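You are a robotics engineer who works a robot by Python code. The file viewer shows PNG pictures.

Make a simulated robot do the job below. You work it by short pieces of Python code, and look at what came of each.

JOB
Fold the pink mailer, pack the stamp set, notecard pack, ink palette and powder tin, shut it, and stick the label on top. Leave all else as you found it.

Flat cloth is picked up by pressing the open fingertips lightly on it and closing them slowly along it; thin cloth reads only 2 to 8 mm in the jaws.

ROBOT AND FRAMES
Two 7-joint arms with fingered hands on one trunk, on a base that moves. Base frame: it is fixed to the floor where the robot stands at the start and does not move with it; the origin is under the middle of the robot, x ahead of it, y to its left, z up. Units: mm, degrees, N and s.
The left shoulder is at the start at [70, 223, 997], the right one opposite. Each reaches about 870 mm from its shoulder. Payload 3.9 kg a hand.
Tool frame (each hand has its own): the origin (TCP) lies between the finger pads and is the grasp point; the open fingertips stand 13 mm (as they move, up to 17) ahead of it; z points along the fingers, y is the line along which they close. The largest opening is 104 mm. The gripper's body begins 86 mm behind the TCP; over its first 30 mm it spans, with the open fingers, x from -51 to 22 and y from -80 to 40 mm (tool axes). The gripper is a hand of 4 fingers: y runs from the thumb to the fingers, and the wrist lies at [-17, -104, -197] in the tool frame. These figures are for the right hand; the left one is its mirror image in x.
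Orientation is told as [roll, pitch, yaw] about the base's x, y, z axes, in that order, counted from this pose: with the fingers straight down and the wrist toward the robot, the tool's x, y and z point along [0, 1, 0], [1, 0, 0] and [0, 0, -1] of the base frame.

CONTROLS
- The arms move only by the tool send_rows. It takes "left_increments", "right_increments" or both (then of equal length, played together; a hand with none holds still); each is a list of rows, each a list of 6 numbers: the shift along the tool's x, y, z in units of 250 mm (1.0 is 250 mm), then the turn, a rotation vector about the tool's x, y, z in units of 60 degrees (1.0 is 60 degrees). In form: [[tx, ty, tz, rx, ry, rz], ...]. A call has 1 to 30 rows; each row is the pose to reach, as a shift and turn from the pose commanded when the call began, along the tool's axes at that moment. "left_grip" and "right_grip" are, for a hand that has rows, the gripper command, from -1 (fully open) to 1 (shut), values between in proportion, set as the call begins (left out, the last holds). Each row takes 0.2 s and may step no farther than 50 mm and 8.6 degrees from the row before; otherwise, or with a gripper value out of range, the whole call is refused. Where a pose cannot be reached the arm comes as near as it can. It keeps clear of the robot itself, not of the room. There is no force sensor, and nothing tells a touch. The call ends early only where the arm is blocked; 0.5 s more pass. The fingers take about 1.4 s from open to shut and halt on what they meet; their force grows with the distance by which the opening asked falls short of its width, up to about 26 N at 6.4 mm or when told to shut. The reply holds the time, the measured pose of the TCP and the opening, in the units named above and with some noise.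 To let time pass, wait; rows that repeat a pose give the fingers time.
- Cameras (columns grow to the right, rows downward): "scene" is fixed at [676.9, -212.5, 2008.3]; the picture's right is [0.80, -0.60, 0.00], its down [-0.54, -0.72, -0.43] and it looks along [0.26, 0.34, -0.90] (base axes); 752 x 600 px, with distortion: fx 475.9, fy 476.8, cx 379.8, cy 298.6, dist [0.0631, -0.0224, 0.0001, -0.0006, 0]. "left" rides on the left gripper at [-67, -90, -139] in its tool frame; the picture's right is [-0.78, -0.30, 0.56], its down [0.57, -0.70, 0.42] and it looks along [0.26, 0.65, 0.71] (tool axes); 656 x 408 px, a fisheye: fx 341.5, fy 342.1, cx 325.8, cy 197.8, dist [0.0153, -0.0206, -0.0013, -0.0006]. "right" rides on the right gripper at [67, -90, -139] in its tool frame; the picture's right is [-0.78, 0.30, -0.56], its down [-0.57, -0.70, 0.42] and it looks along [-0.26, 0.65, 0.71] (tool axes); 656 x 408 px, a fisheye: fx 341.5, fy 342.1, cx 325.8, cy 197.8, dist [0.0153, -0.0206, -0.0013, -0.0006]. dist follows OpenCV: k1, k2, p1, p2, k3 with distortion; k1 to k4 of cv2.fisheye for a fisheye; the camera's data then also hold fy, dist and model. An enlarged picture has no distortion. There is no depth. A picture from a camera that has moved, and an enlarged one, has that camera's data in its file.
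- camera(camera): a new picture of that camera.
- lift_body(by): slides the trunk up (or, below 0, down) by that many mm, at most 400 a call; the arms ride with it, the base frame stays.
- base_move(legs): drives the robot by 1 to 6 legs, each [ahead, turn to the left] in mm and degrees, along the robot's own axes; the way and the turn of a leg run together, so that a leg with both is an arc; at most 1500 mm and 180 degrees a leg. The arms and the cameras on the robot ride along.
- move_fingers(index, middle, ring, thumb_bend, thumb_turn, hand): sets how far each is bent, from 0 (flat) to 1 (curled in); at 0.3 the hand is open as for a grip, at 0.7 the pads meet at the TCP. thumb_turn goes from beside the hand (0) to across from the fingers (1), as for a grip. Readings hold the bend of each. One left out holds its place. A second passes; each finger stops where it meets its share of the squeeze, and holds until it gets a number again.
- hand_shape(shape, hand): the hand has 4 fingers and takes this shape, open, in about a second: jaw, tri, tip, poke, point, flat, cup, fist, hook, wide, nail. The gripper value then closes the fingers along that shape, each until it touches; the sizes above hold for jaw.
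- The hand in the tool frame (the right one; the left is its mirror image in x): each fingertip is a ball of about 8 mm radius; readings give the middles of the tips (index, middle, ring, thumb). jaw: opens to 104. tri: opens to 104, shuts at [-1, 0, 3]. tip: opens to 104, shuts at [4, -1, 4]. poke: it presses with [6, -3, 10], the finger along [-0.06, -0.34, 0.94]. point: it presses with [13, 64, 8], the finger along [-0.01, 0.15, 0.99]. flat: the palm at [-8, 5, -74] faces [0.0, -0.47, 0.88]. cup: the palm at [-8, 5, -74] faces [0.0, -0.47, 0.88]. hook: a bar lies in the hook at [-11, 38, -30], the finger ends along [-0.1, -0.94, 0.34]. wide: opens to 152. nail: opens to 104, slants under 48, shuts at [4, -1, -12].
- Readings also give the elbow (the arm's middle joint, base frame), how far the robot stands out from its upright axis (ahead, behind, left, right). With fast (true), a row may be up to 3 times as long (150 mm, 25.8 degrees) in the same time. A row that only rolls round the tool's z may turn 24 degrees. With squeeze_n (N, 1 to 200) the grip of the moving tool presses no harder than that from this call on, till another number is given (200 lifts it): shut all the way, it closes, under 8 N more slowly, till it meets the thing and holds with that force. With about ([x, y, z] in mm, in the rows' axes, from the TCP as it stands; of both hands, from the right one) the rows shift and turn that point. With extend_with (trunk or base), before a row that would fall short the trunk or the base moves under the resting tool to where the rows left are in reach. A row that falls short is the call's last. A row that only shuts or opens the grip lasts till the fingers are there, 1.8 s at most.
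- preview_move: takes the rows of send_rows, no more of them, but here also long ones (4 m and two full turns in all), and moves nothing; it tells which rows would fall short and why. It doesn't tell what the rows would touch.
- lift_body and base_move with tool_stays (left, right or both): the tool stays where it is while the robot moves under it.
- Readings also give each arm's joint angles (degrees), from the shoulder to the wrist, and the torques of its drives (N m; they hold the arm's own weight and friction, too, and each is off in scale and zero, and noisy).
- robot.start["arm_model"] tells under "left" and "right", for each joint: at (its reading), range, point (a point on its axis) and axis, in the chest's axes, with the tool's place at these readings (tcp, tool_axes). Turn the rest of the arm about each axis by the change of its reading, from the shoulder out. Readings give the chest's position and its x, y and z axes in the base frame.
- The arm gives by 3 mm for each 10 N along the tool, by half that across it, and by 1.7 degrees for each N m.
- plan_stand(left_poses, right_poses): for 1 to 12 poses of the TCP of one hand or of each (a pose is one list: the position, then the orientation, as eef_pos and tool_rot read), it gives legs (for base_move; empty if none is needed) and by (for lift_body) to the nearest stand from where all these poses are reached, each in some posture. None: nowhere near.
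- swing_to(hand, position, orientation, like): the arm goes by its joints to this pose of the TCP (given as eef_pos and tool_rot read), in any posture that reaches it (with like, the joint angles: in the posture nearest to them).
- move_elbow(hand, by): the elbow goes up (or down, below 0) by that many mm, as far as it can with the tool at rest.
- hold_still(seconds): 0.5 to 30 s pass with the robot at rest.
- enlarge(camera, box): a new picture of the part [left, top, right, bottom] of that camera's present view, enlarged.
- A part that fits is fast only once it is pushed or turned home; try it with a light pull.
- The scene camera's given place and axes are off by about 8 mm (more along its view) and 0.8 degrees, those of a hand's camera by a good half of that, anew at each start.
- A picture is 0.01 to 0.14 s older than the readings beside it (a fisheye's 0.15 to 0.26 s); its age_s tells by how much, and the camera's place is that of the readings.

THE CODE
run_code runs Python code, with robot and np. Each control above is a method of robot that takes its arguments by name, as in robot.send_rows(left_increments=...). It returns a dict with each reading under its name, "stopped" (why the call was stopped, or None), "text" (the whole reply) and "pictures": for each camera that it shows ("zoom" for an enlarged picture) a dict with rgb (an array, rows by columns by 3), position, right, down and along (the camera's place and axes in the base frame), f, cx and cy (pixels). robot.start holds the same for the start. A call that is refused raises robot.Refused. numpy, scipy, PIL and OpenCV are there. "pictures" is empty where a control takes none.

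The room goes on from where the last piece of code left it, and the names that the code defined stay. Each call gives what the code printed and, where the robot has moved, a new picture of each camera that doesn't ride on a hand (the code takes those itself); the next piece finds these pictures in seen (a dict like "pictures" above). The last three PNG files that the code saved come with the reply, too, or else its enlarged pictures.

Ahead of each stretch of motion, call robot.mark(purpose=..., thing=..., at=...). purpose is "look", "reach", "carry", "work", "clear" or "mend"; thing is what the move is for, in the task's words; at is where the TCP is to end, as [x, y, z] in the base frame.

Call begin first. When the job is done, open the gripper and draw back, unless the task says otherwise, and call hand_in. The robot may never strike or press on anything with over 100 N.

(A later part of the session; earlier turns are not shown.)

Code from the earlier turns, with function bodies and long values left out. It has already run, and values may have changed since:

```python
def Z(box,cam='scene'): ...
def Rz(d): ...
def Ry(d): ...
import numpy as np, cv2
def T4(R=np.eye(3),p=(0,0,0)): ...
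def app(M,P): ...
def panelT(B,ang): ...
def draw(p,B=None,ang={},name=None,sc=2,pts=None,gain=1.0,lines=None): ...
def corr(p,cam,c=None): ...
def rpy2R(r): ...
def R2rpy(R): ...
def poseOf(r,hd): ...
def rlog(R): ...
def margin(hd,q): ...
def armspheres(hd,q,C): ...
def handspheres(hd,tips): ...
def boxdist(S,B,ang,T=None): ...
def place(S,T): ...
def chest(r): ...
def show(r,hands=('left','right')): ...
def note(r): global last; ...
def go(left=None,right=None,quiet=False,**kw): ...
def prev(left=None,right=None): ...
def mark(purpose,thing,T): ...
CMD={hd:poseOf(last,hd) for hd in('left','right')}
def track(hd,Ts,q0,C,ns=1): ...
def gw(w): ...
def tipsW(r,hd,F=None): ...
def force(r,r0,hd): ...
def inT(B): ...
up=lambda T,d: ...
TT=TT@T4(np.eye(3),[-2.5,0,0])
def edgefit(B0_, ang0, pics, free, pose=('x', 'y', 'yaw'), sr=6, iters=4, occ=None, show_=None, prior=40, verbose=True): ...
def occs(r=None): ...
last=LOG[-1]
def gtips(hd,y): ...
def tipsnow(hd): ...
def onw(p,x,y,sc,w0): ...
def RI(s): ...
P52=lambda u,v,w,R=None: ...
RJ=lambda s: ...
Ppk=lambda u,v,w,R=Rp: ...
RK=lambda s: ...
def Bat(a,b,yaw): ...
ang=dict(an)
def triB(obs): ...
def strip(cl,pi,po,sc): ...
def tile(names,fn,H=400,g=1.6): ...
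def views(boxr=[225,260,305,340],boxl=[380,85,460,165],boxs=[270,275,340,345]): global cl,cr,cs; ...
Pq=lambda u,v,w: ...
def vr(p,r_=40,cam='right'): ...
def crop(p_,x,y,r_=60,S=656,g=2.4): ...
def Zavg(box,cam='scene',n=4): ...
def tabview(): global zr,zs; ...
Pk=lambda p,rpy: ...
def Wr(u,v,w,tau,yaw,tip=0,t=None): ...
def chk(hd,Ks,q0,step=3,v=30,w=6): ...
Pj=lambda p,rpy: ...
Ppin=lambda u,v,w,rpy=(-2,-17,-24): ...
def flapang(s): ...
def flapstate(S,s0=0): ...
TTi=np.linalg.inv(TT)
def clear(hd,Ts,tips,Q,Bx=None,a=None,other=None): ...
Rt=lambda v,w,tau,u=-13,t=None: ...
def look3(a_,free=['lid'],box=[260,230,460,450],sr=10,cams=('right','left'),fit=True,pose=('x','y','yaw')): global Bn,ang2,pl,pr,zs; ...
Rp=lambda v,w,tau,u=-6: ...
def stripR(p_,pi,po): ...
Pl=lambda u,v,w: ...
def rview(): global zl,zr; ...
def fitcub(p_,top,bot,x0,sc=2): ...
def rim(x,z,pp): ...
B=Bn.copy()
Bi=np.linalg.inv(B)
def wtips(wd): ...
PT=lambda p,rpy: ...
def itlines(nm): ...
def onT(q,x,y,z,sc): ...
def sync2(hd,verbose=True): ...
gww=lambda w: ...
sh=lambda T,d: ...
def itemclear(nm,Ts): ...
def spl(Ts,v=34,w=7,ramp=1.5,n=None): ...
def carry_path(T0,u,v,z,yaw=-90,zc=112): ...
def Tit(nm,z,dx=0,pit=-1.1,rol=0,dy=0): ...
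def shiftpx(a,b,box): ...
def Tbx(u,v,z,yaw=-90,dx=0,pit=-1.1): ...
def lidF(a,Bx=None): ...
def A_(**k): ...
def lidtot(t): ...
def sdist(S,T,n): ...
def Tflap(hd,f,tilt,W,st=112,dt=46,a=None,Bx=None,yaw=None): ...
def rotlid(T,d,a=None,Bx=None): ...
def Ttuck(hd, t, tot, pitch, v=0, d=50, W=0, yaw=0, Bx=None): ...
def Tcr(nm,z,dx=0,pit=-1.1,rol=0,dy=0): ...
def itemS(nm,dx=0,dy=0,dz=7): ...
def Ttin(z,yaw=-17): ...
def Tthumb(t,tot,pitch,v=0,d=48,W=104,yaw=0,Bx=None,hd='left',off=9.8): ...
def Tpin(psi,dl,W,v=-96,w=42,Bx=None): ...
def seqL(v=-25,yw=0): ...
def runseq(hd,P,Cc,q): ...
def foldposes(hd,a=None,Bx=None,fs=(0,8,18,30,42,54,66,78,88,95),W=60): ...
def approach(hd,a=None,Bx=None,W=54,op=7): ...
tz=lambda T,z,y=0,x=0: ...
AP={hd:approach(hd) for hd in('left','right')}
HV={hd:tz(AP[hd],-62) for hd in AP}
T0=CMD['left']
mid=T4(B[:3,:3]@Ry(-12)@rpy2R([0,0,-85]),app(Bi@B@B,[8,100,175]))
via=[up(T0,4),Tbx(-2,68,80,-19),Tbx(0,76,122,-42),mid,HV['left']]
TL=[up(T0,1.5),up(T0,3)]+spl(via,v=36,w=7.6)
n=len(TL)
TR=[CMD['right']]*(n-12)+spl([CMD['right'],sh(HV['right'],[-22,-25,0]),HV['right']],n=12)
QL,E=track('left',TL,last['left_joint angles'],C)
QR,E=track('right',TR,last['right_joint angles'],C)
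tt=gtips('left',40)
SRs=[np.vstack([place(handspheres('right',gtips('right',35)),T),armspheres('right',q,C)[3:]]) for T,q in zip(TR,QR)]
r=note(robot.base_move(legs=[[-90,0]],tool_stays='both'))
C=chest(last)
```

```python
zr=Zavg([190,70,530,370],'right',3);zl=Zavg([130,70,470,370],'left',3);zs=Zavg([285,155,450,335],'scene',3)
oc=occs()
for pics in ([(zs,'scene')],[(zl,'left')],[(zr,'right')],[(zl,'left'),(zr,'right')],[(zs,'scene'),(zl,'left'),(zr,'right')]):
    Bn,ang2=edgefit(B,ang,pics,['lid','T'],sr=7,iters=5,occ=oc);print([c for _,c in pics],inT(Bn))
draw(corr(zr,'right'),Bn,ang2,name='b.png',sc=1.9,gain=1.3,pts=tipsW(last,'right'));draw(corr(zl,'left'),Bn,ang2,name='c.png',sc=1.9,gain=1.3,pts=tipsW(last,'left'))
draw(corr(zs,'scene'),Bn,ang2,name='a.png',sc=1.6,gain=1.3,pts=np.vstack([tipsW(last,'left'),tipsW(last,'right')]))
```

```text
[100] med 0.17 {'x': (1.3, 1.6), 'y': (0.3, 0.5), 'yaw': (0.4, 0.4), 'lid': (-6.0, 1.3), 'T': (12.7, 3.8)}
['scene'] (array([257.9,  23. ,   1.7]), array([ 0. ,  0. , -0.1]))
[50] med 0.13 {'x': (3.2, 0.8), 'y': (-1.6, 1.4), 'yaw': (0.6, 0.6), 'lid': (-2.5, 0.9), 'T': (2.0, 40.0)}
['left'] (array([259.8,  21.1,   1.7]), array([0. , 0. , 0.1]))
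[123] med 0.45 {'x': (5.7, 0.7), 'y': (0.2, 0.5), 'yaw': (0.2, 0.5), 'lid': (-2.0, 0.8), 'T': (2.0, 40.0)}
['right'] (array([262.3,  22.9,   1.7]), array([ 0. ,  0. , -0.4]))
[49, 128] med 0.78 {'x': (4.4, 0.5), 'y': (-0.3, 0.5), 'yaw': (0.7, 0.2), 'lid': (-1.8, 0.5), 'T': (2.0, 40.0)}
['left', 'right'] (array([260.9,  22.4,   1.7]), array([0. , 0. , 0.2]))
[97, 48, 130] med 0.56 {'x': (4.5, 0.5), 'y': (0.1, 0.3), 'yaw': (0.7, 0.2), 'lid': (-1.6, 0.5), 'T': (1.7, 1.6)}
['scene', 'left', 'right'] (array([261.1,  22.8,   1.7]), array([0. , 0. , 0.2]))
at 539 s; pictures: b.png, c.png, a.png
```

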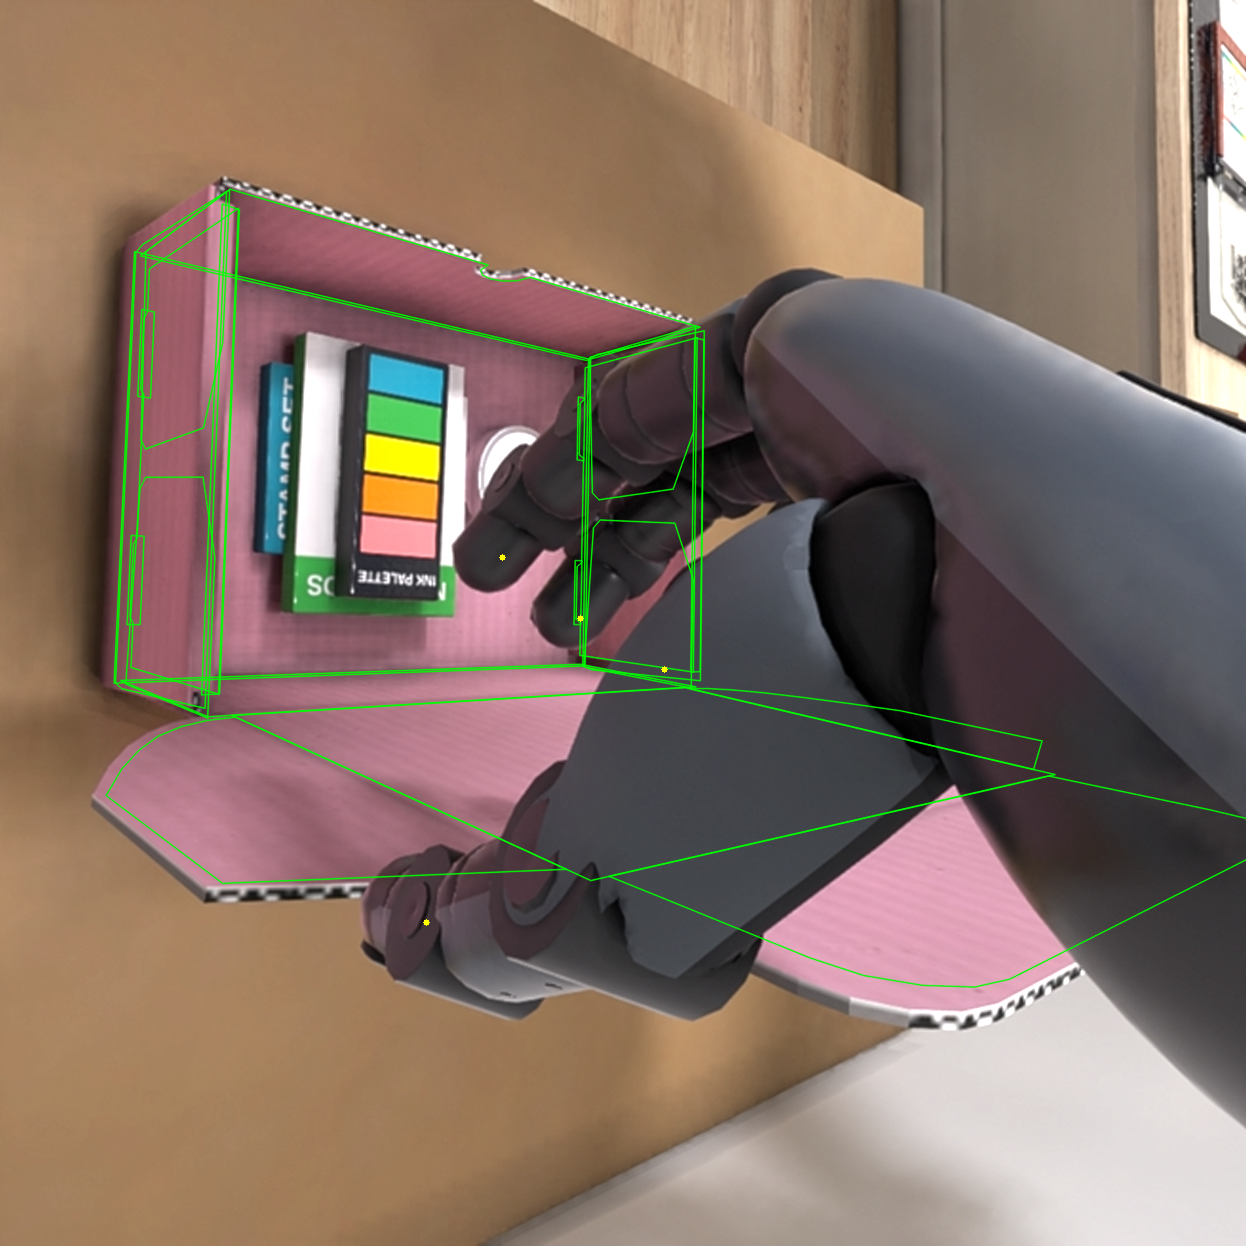

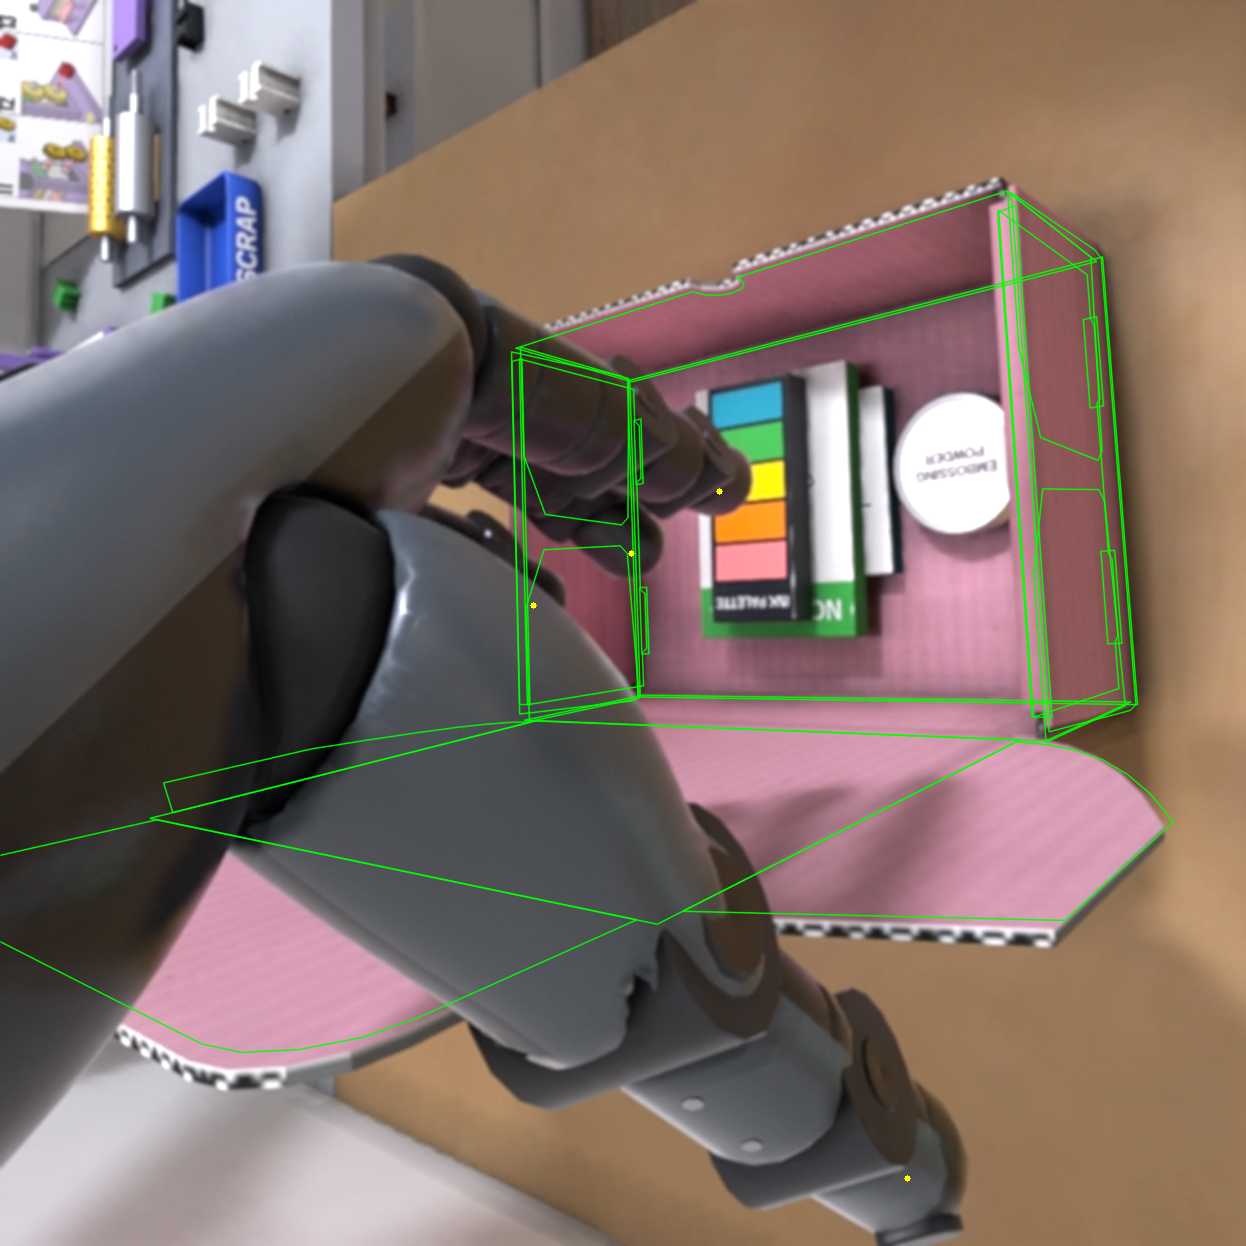

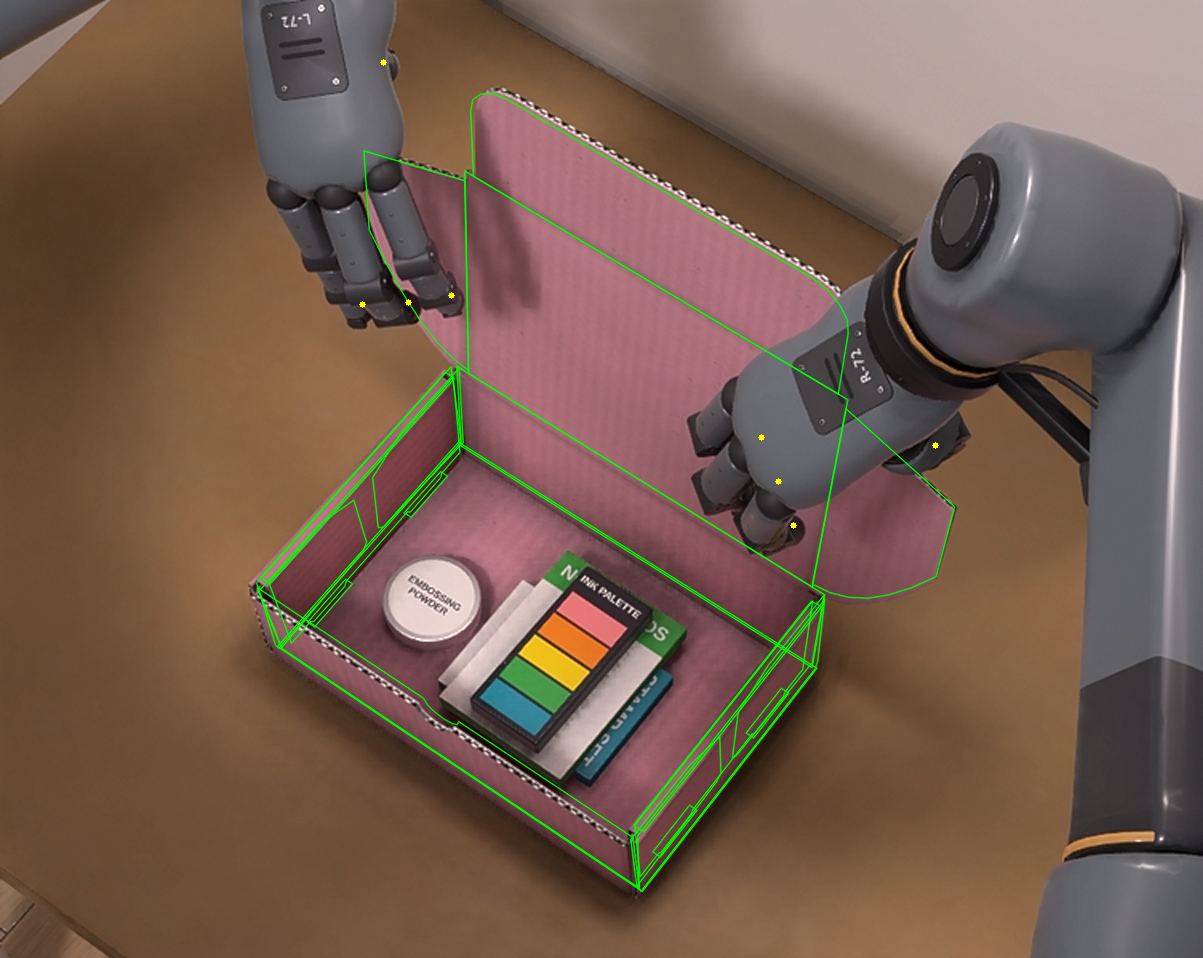

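```python
cr,cl,cs=corr(zr,'right'),corr(zl,'left'),corr(zs,'scene')
def onB(q,x,y,w,sc): return app(Bi@TT,onT(q,x,y,w+1.7,sc)).round(1)
PT_=panelT(B,ang)
for n,p in (('fL',[276,172.7,-.8]),('fL',[218.5,172.7,-.8]),('fR',[276,-172.7,-.8]),('fR',[218.5,-172.7,-.8])): print('model',n,app(Bi@PT_[n],p).round(1))
for off in (0,1):
    print('L',onB(cl,1053-6*off,938+10*off,195.7,1.9),onB(cl,1166-6*off,833+10*off,138.6,1.9),'R',onB(cr,206+11*off,896+5*off,195.7,1.9),onB(cr,94+11*off,800+5*off,138.6,1.9))
    print(' front corners L',onB(cl,1005-6*off,183+10*off,72,1.9),'R',onB(cr,222+11*off,182+5*off,72,1.9),' back corners L',onB(cl,1043-6*off,738+10*off,72,1.9),'R',onB(cr,198+11*off,716+5*off,72,1.9))
print('scene R',onB(cs,956,508,195.7,1.6),onB(cs,938,578,138.6,1.6),'front',onB(cs,252,585,72,1.6),onB(cs,636,838,72,1.6))
print('model front',app(Bi@PT_['F'],[-151,117.5,-.8]).round(1),'back',app(Bi@PT_['B'],[151,117.5,-.8]).round(1))
print(tipsnow('left').round(1))
```

```text
model fL [ 98.4 172.7 195.6]
model fL [ 91.5 172.7 138.5]
model fR [  98.4 -172.7  195.6]
model fR [  91.5 -172.7  138.5]
L [100.7 171.7 195.7] [ 94.3 172.2 138.6] R [ 103.5 -174.3  195.7] [  96.9 -174.   138.6]
 front corners L [-80.7 116.3  72. ] R [ -76.8 -121.3   72. ]  back corners L [ 85.1 118.1  72. ] R [  88.4 -119.8   72. ]
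L [102.5 170.6 195.7] [ 96.5 170.9 138.6] R [ 104.7 -172.1  195.7] [  98.2 -171.5  138.6]
 front corners L [-78.2 114.2  72. ] R [ -76.3 -117.5   72. ]  back corners L [ 88.1 116.1  72. ] R [  90.1 -116.1   72. ]
scene R [ 101.5 -172.6  195.7] [  95.9 -173.   138.6] front [-79.  119.4  72. ] [ -75.1 -120.2   72. ]
model front [-82.3 117.5  71.6] back [ 83.6 117.5  71.5]
[[-11.8  58.2   2.8]
 [ 11.4  58.9   4.1]
 [ 35.1  60.   -0.1]
 [ -0.2 -59.4   0.8]]
at 541 s; pictures: scene
```

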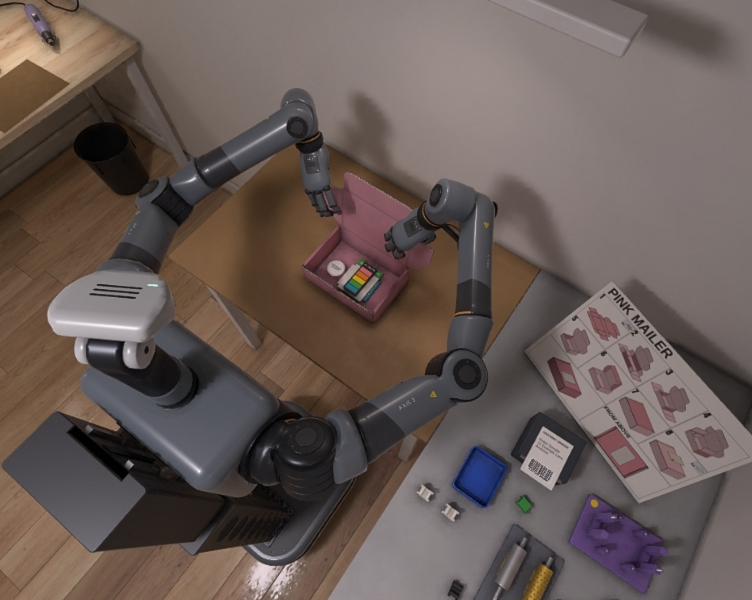

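```python
B=B@T4(Rz(.4),[4.7,-.5,0]);Bi=np.linalg.inv(B);print(inT(B))
def appose(hd,op,z,back=0): return sh(tz(approach(hd,op=op),z),[back,0,0])
for hd in ('left',):
    for op,z,bk in ((9,-44,2),(11,-32,2),(11,-20,2),(9,-8,1),(6,0,0)):
        D=boxdist(place(handspheres(hd,gtips(hd,35.5)),appose(hd,op,z,bk)),B,ang);print(hd,z,sorted((round(D[n].min()),n,int(D[n].argmin())) for n in D)[:3])
P={hd:spl([CMD[hd],appose(hd,9,-44,2)],n=4) for hd in('left','right')}
mark('reach','pink mailer lid flaps',approach('left',op=0))
r=go(left=P['left'],right=P['right'],left_grip=gw(54))
def two(zb=(190,70,530,370),a=None,Bx=None,sc=1.5):
    global zr,zl
    a=ang if a is None else a;Bx=B if Bx is None else Bx
    zr=Z(list(zb),'right');zl=Z([656-zb[2],zb[1],656-zb[0],zb[3]],'left')
    draw(corr(zr,'right'),Bx,a,name='b.png',sc=sc,gain=1.3,pts=tipsW(last,'right'));draw(corr(zl,'left'),Bx,a,name='c.png',sc=sc,gain=1.3,pts=tipsW(last,'left'))
two()
```

```text
(array([261.3,  22.2,   1.7]), array([ 0. ,  0. , -0.1]))
left -44 [(10, 'fL', 3), (25, 'lid', 2), (29, 'T', 2)]
left -32 [(5, 'fL', 3), (20, 'lid', 2), (30, 'T', 44)]
left -20 [(6, 'fL', 31), (14, 'lid', 2), (22, 'T', 44)]
left -8 [(5, 'fL', 30), (8, 'lid', 2), (15, 'T', 44)]
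left 0 [(4, 'fL', 30), (4, 'lid', 2), (11, 'T', 44)]
t 543.7 stopped None chest [495.4, 104.5, 1207.9]
left table [340.  157.6 211.8] [  17.1   16.2 -143.9] err(table) [ 1.1 -0.9 -1.8] rot [-0.   0.1 -0.3] w 53.6
   q [59.8, 47.9, -36.9, 82.1, 96.2, -100.6, -109.2] tau [17.59, 6.93, 8.29, 3.54, -0.26, 0.13, 0.02] 
   tips [[-9.4, 34.4, 5.0], [10.1, 34.6, 3.9], [32.4, 35.2, 0.0], [0.3, -35.1, 3.2]] [0.49, 0.49, 0.49, 0.49, 1.0]
right table [ 339.2 -114.   212.6] [-16.7  16.4 143.8] err(table) [ 0.9  0.4 -1. ] rot [0.2 0.3 0.2] w 53.2
   q [69.4, 39.1, -50.1, 58.4, -83.2, 93.3, 59.2] tau [23.44, 8.42, 11.32, 1.66, 1.43, -0.1, 0.03] 
   tips [[9.4, 35.4, 3.6], [-11.7, 34.9, 4.2], [-32.6, 35.0, 1.6], [-0.2, -35.8, 2.4]] [0.49, 0.49, 0.49, 0.5, 1.0]
at 544 s; pictures: scene, b.png, c.png
```

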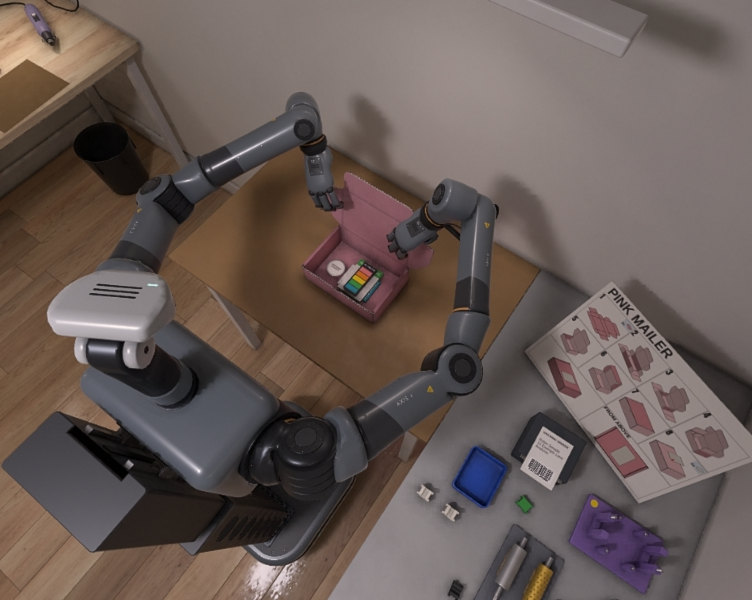

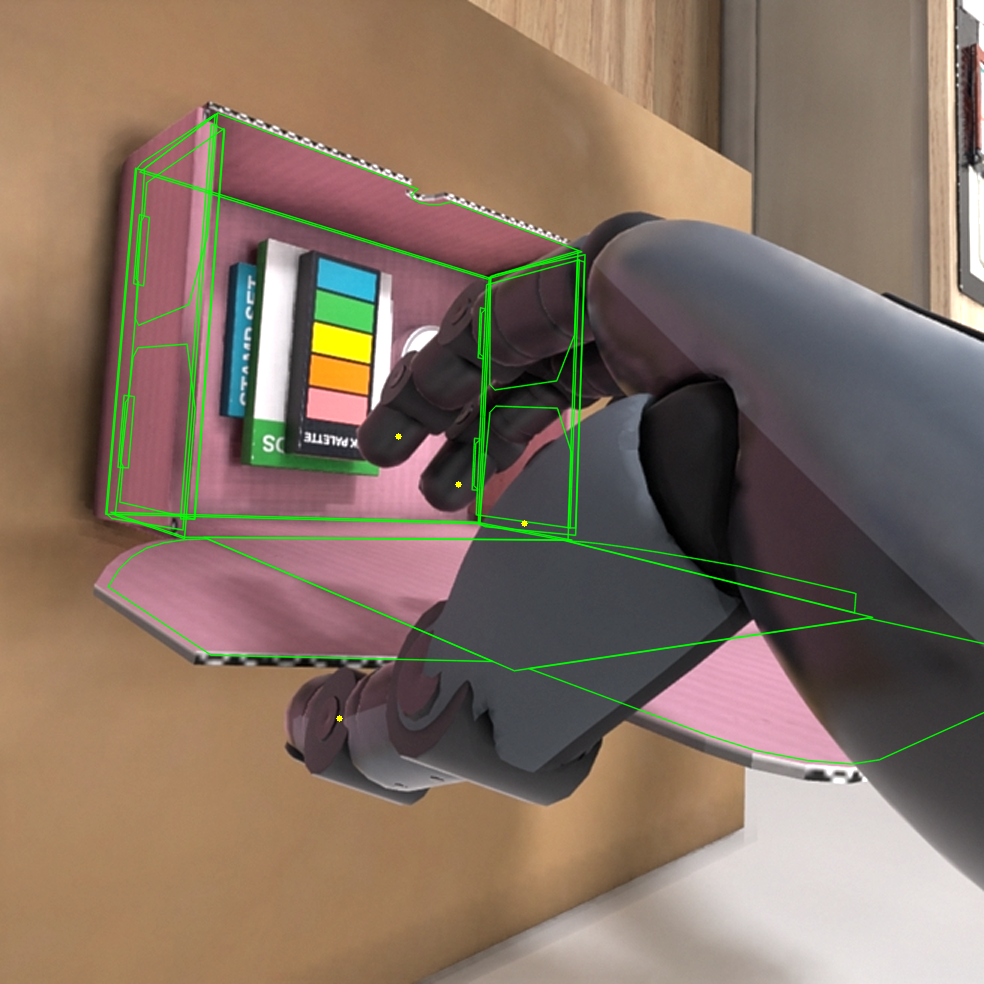

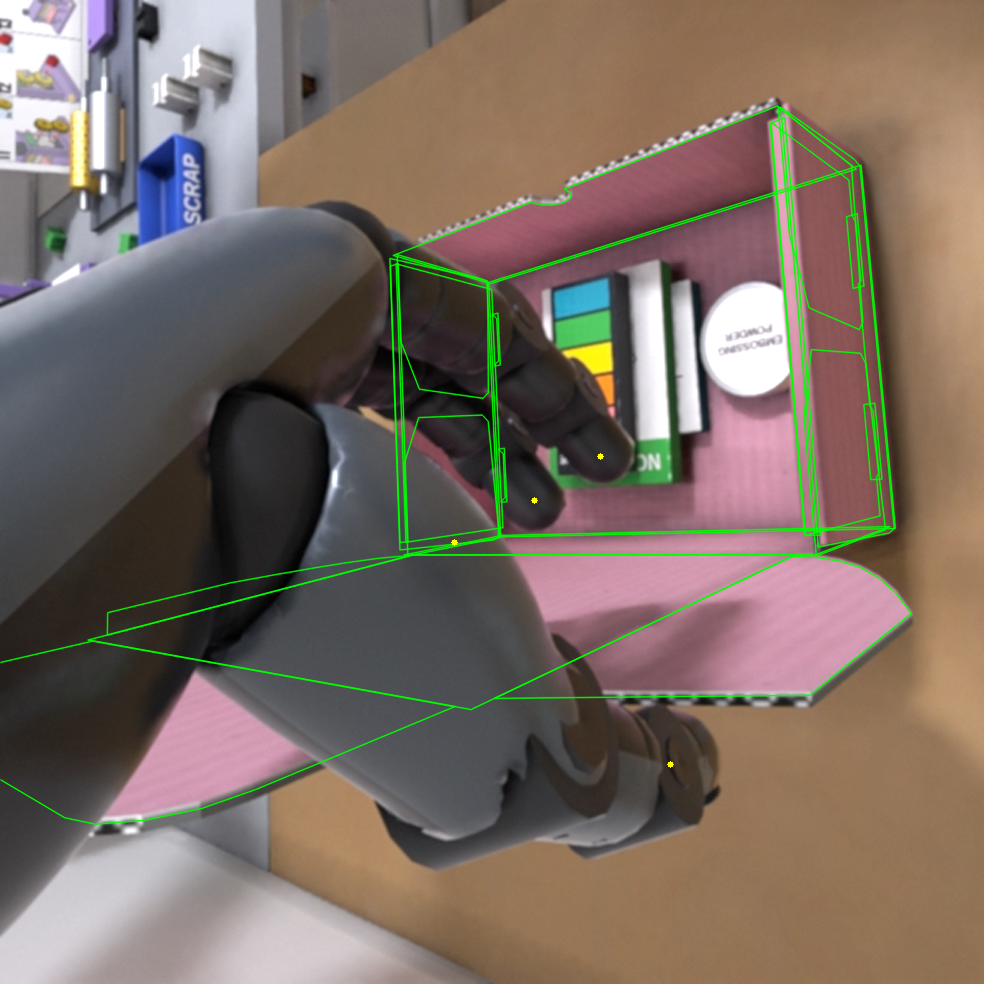

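```python
FP={hd:foldposes(hd,fs=(0,7,15,24,33,42,51,60,69,78,86,92,96),W=54) for hd in('left','right')}
P={hd:[appose(hd,11,-33,3),appose(hd,11,-20,3),appose(hd,9,-8,1.5),appose(hd,5,0,.5)]+[x[0] for x in FP[hd][:6]] for hd in FP}
for hd in P:
    Q,E=track(hd,P[hd]+[x[0] for x in FP[hd][6:]],last[hd+'_joint angles'],C);print(hd,E.max(),min(margin(hd,q) for q in Q),[round(float(np.linalg.norm(rlog(a[:3,:3].T@b[:3,:3]))),1) for a,b in zip([CMD[hd]]+P[hd],P[hd])])
prev(**P)
mark('work','pink mailer lid flaps',FP['left'][-1][0])
r0=dict(last);r=go(**P)
print(force(r,r0,'left').round(1),force(r,r0,'right').round(1))
a_=A_(fL=42,fR=42);two(a=a_)
zs=Z([285,155,450,335]);draw(corr(zs,'scene'),B,a_,name='a.png',sc=1.4,gain=1.3)
```

```text
left 0.00012780633407610841 14.366658360424495 [2.0, 0.0, 2.0, 4.0, 5.0, 6.0, 6.8, 7.5, 7.2, 6.7]
right 3.7456059729736086e-05 21.547551994604646 [2.0, 0.0, 2.0, 4.0, 5.0, 6.0, 6.8, 7.5, 7.2, 6.7]
every row is in reach
t 546.2 stopped None chest [495.9, 105.3, 1207.0]
left table [327.9 139.6 182.6] [  14.9    4.1 -104.1] err(table) [-0.  -1.   0.7] rot [ 0.2 -0.4  0.1] w 54.3
   q [48.2, 50.9, -32.0, 92.5, 93.4, -82.1, -70.3] tau [17.31, 6.59, 9.24, 3.88, 0.23, 0.78, 0.15] 
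   tips [[-9.4, 34.4, 5.0], [10.1, 34.6, 3.9], [32.0, 32.7, 0.0], [-0.3, -36.8, 2.7]] [0.49, 0.49, 0.51, 0.49, 1.0]
right table [328.7 -96.2 181. ] [-15.2   4.  104.1] err(table) [ 1.3  0.3 -0.9] rot [ 0.1  0.  -0.3] w 47.3
   q [58.6, 43.5, -46.2, 70.6, -83.2, 73.6, 99.0] tau [22.61, 7.24, 12.75, 2.47, 1.77, -0.56, 0.08] 
   tips [[8.8, 29.2, 4.3], [-10.8, 32.8, 4.4], [-33.0, 32.7, 0.3], [-1.2, -32.6, 2.8]] [0.54, 0.51, 0.52, 0.51, 1.0]
[-0.8  2.5 -1.7] [-0.8 -2.  -1.7]
at 547 s; pictures: scene, b.png, c.png, a.png
```

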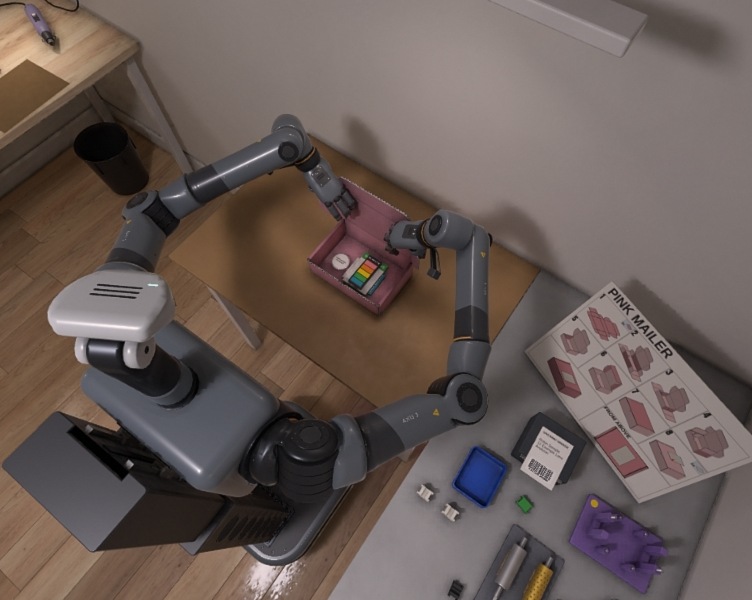

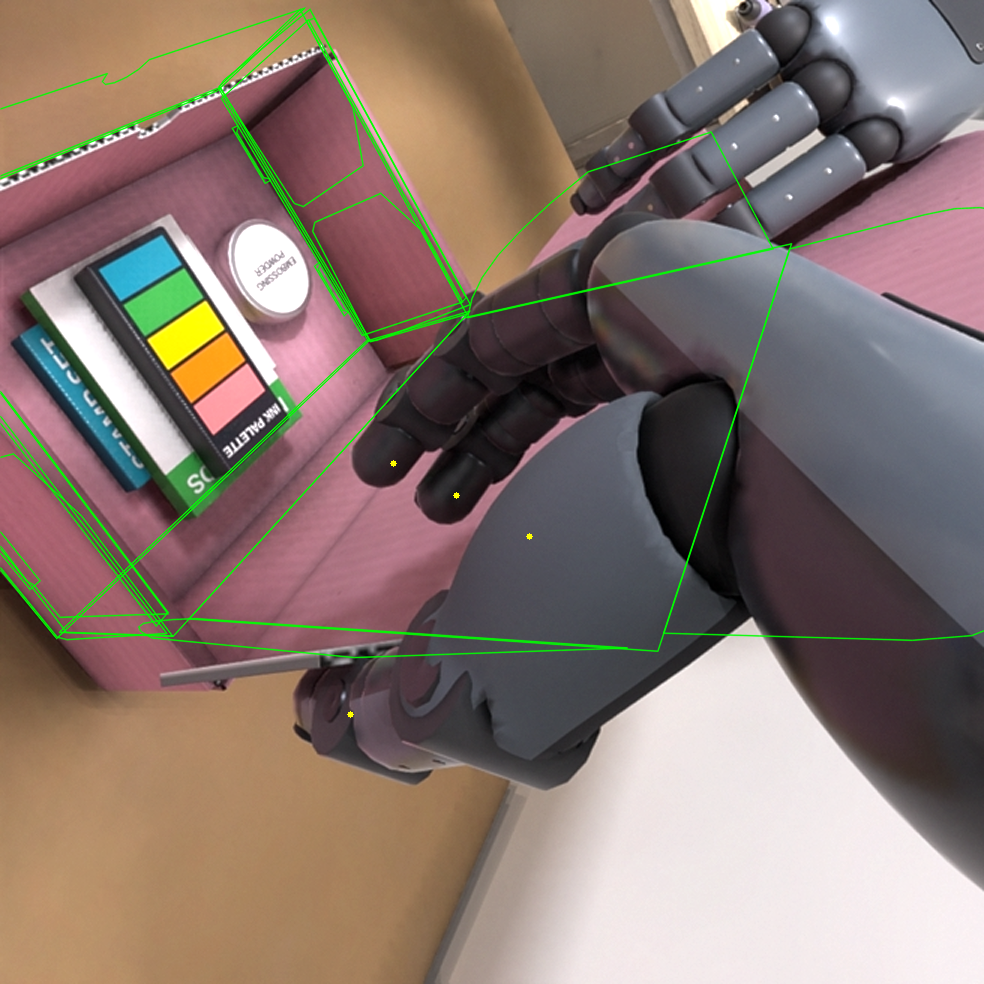

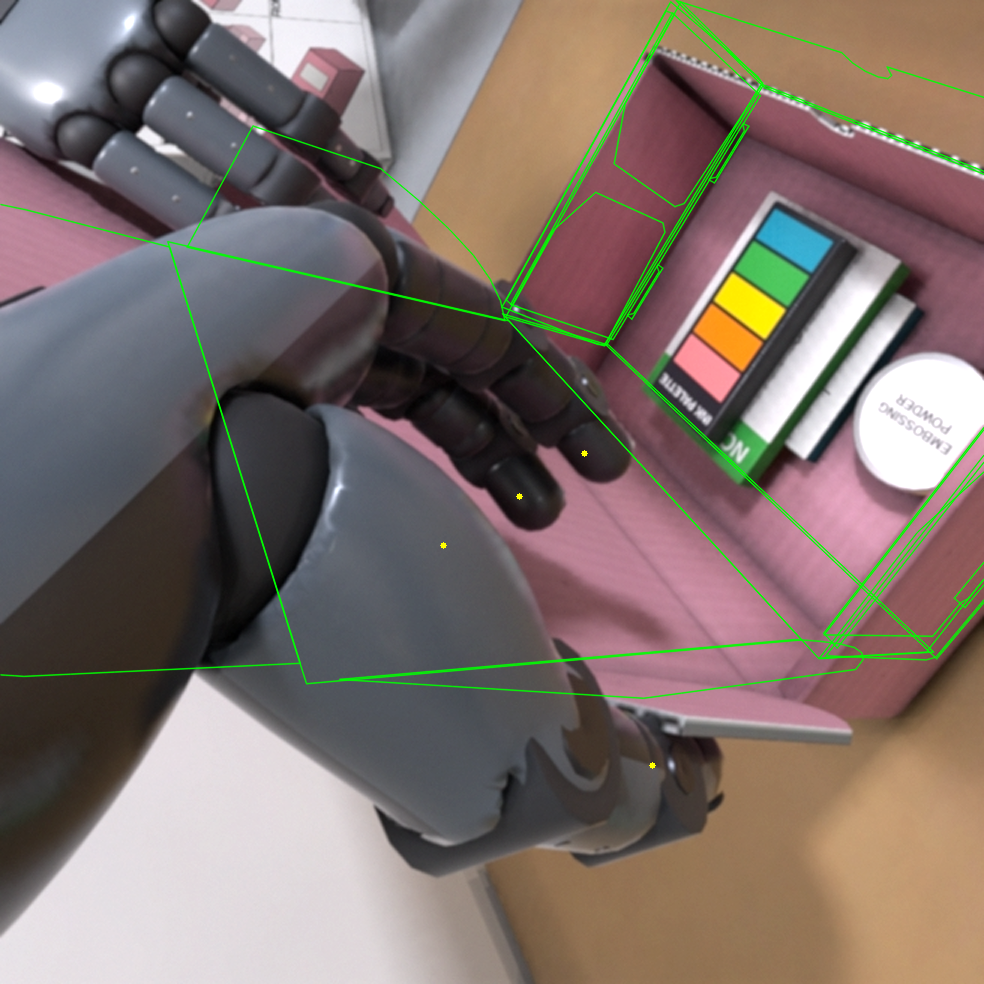

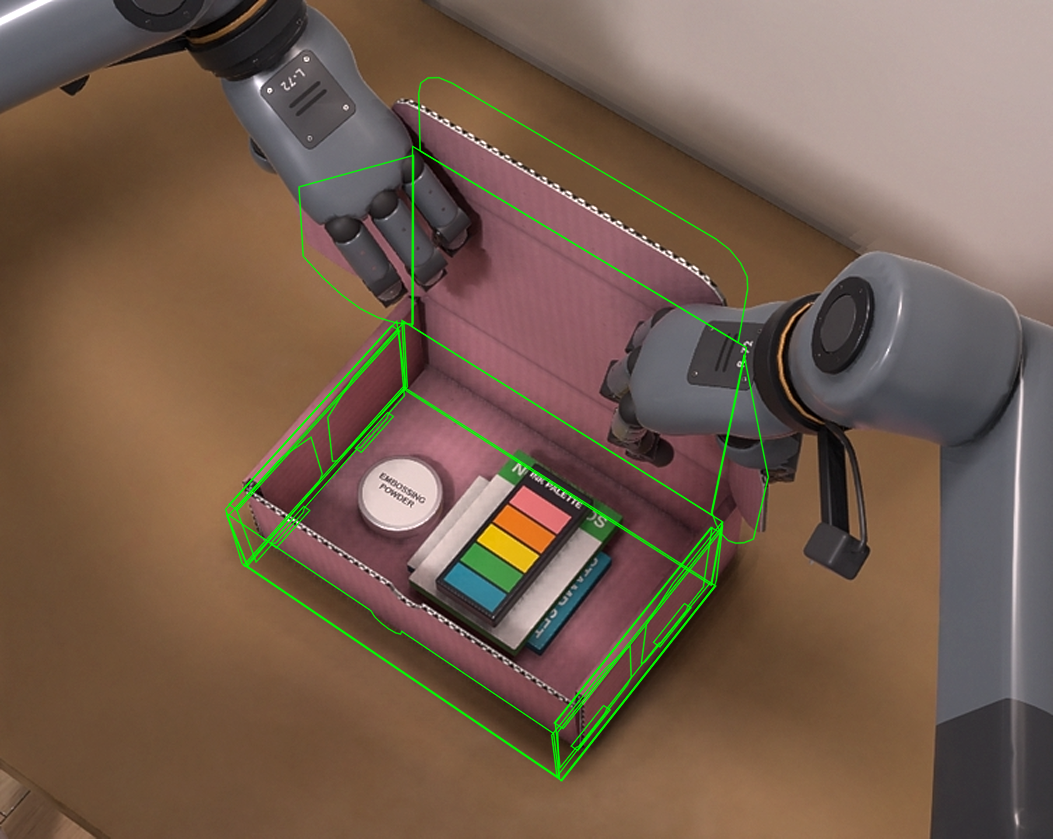

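```python
zr=Zavg([130,40,530,380],'right',2);zl=Zavg([126,40,526,380],'left',2);zs=Zavg([285,155,450,335],'scene',3)
B1=B@T4(np.eye(3),[23,0,0]);a1=A_(lid=10,fL=42,fR=42,T=2)
Bn,ang2=edgefit(B1,a1,[(zs,'scene'),(zl,'left'),(zr,'right')],['lid','fL','fR'],sr=10,iters=6,occ=occs());print(inT(Bn))
draw(corr(zr,'right'),Bn,ang2,name='b.png',sc=1.9,gain=1.3,pts=tipsW(last,'right'));draw(corr(zl,'left'),Bn,ang2,name='c.png',sc=1.9,gain=1.3,pts=tipsW(last,'left'))
draw(corr(zs,'scene'),Bn,ang2,name='a.png',sc=1.6,gain=1.3)
```

```text
[61, 58, 112] med 0.59 {'x': (-0.4, 0.4), 'y': (2.3, 0.5), 'yaw': (0.0, 0.3), 'lid': (9.6, 0.2), 'fL': (38.7, 1.1), 'fR': (42.0, 40.0)}
(array([283.8,  24.5,   1.7]), array([ 0. ,  0. , -0.1]))
at 547 s; pictures: b.png, c.png, a.png
```

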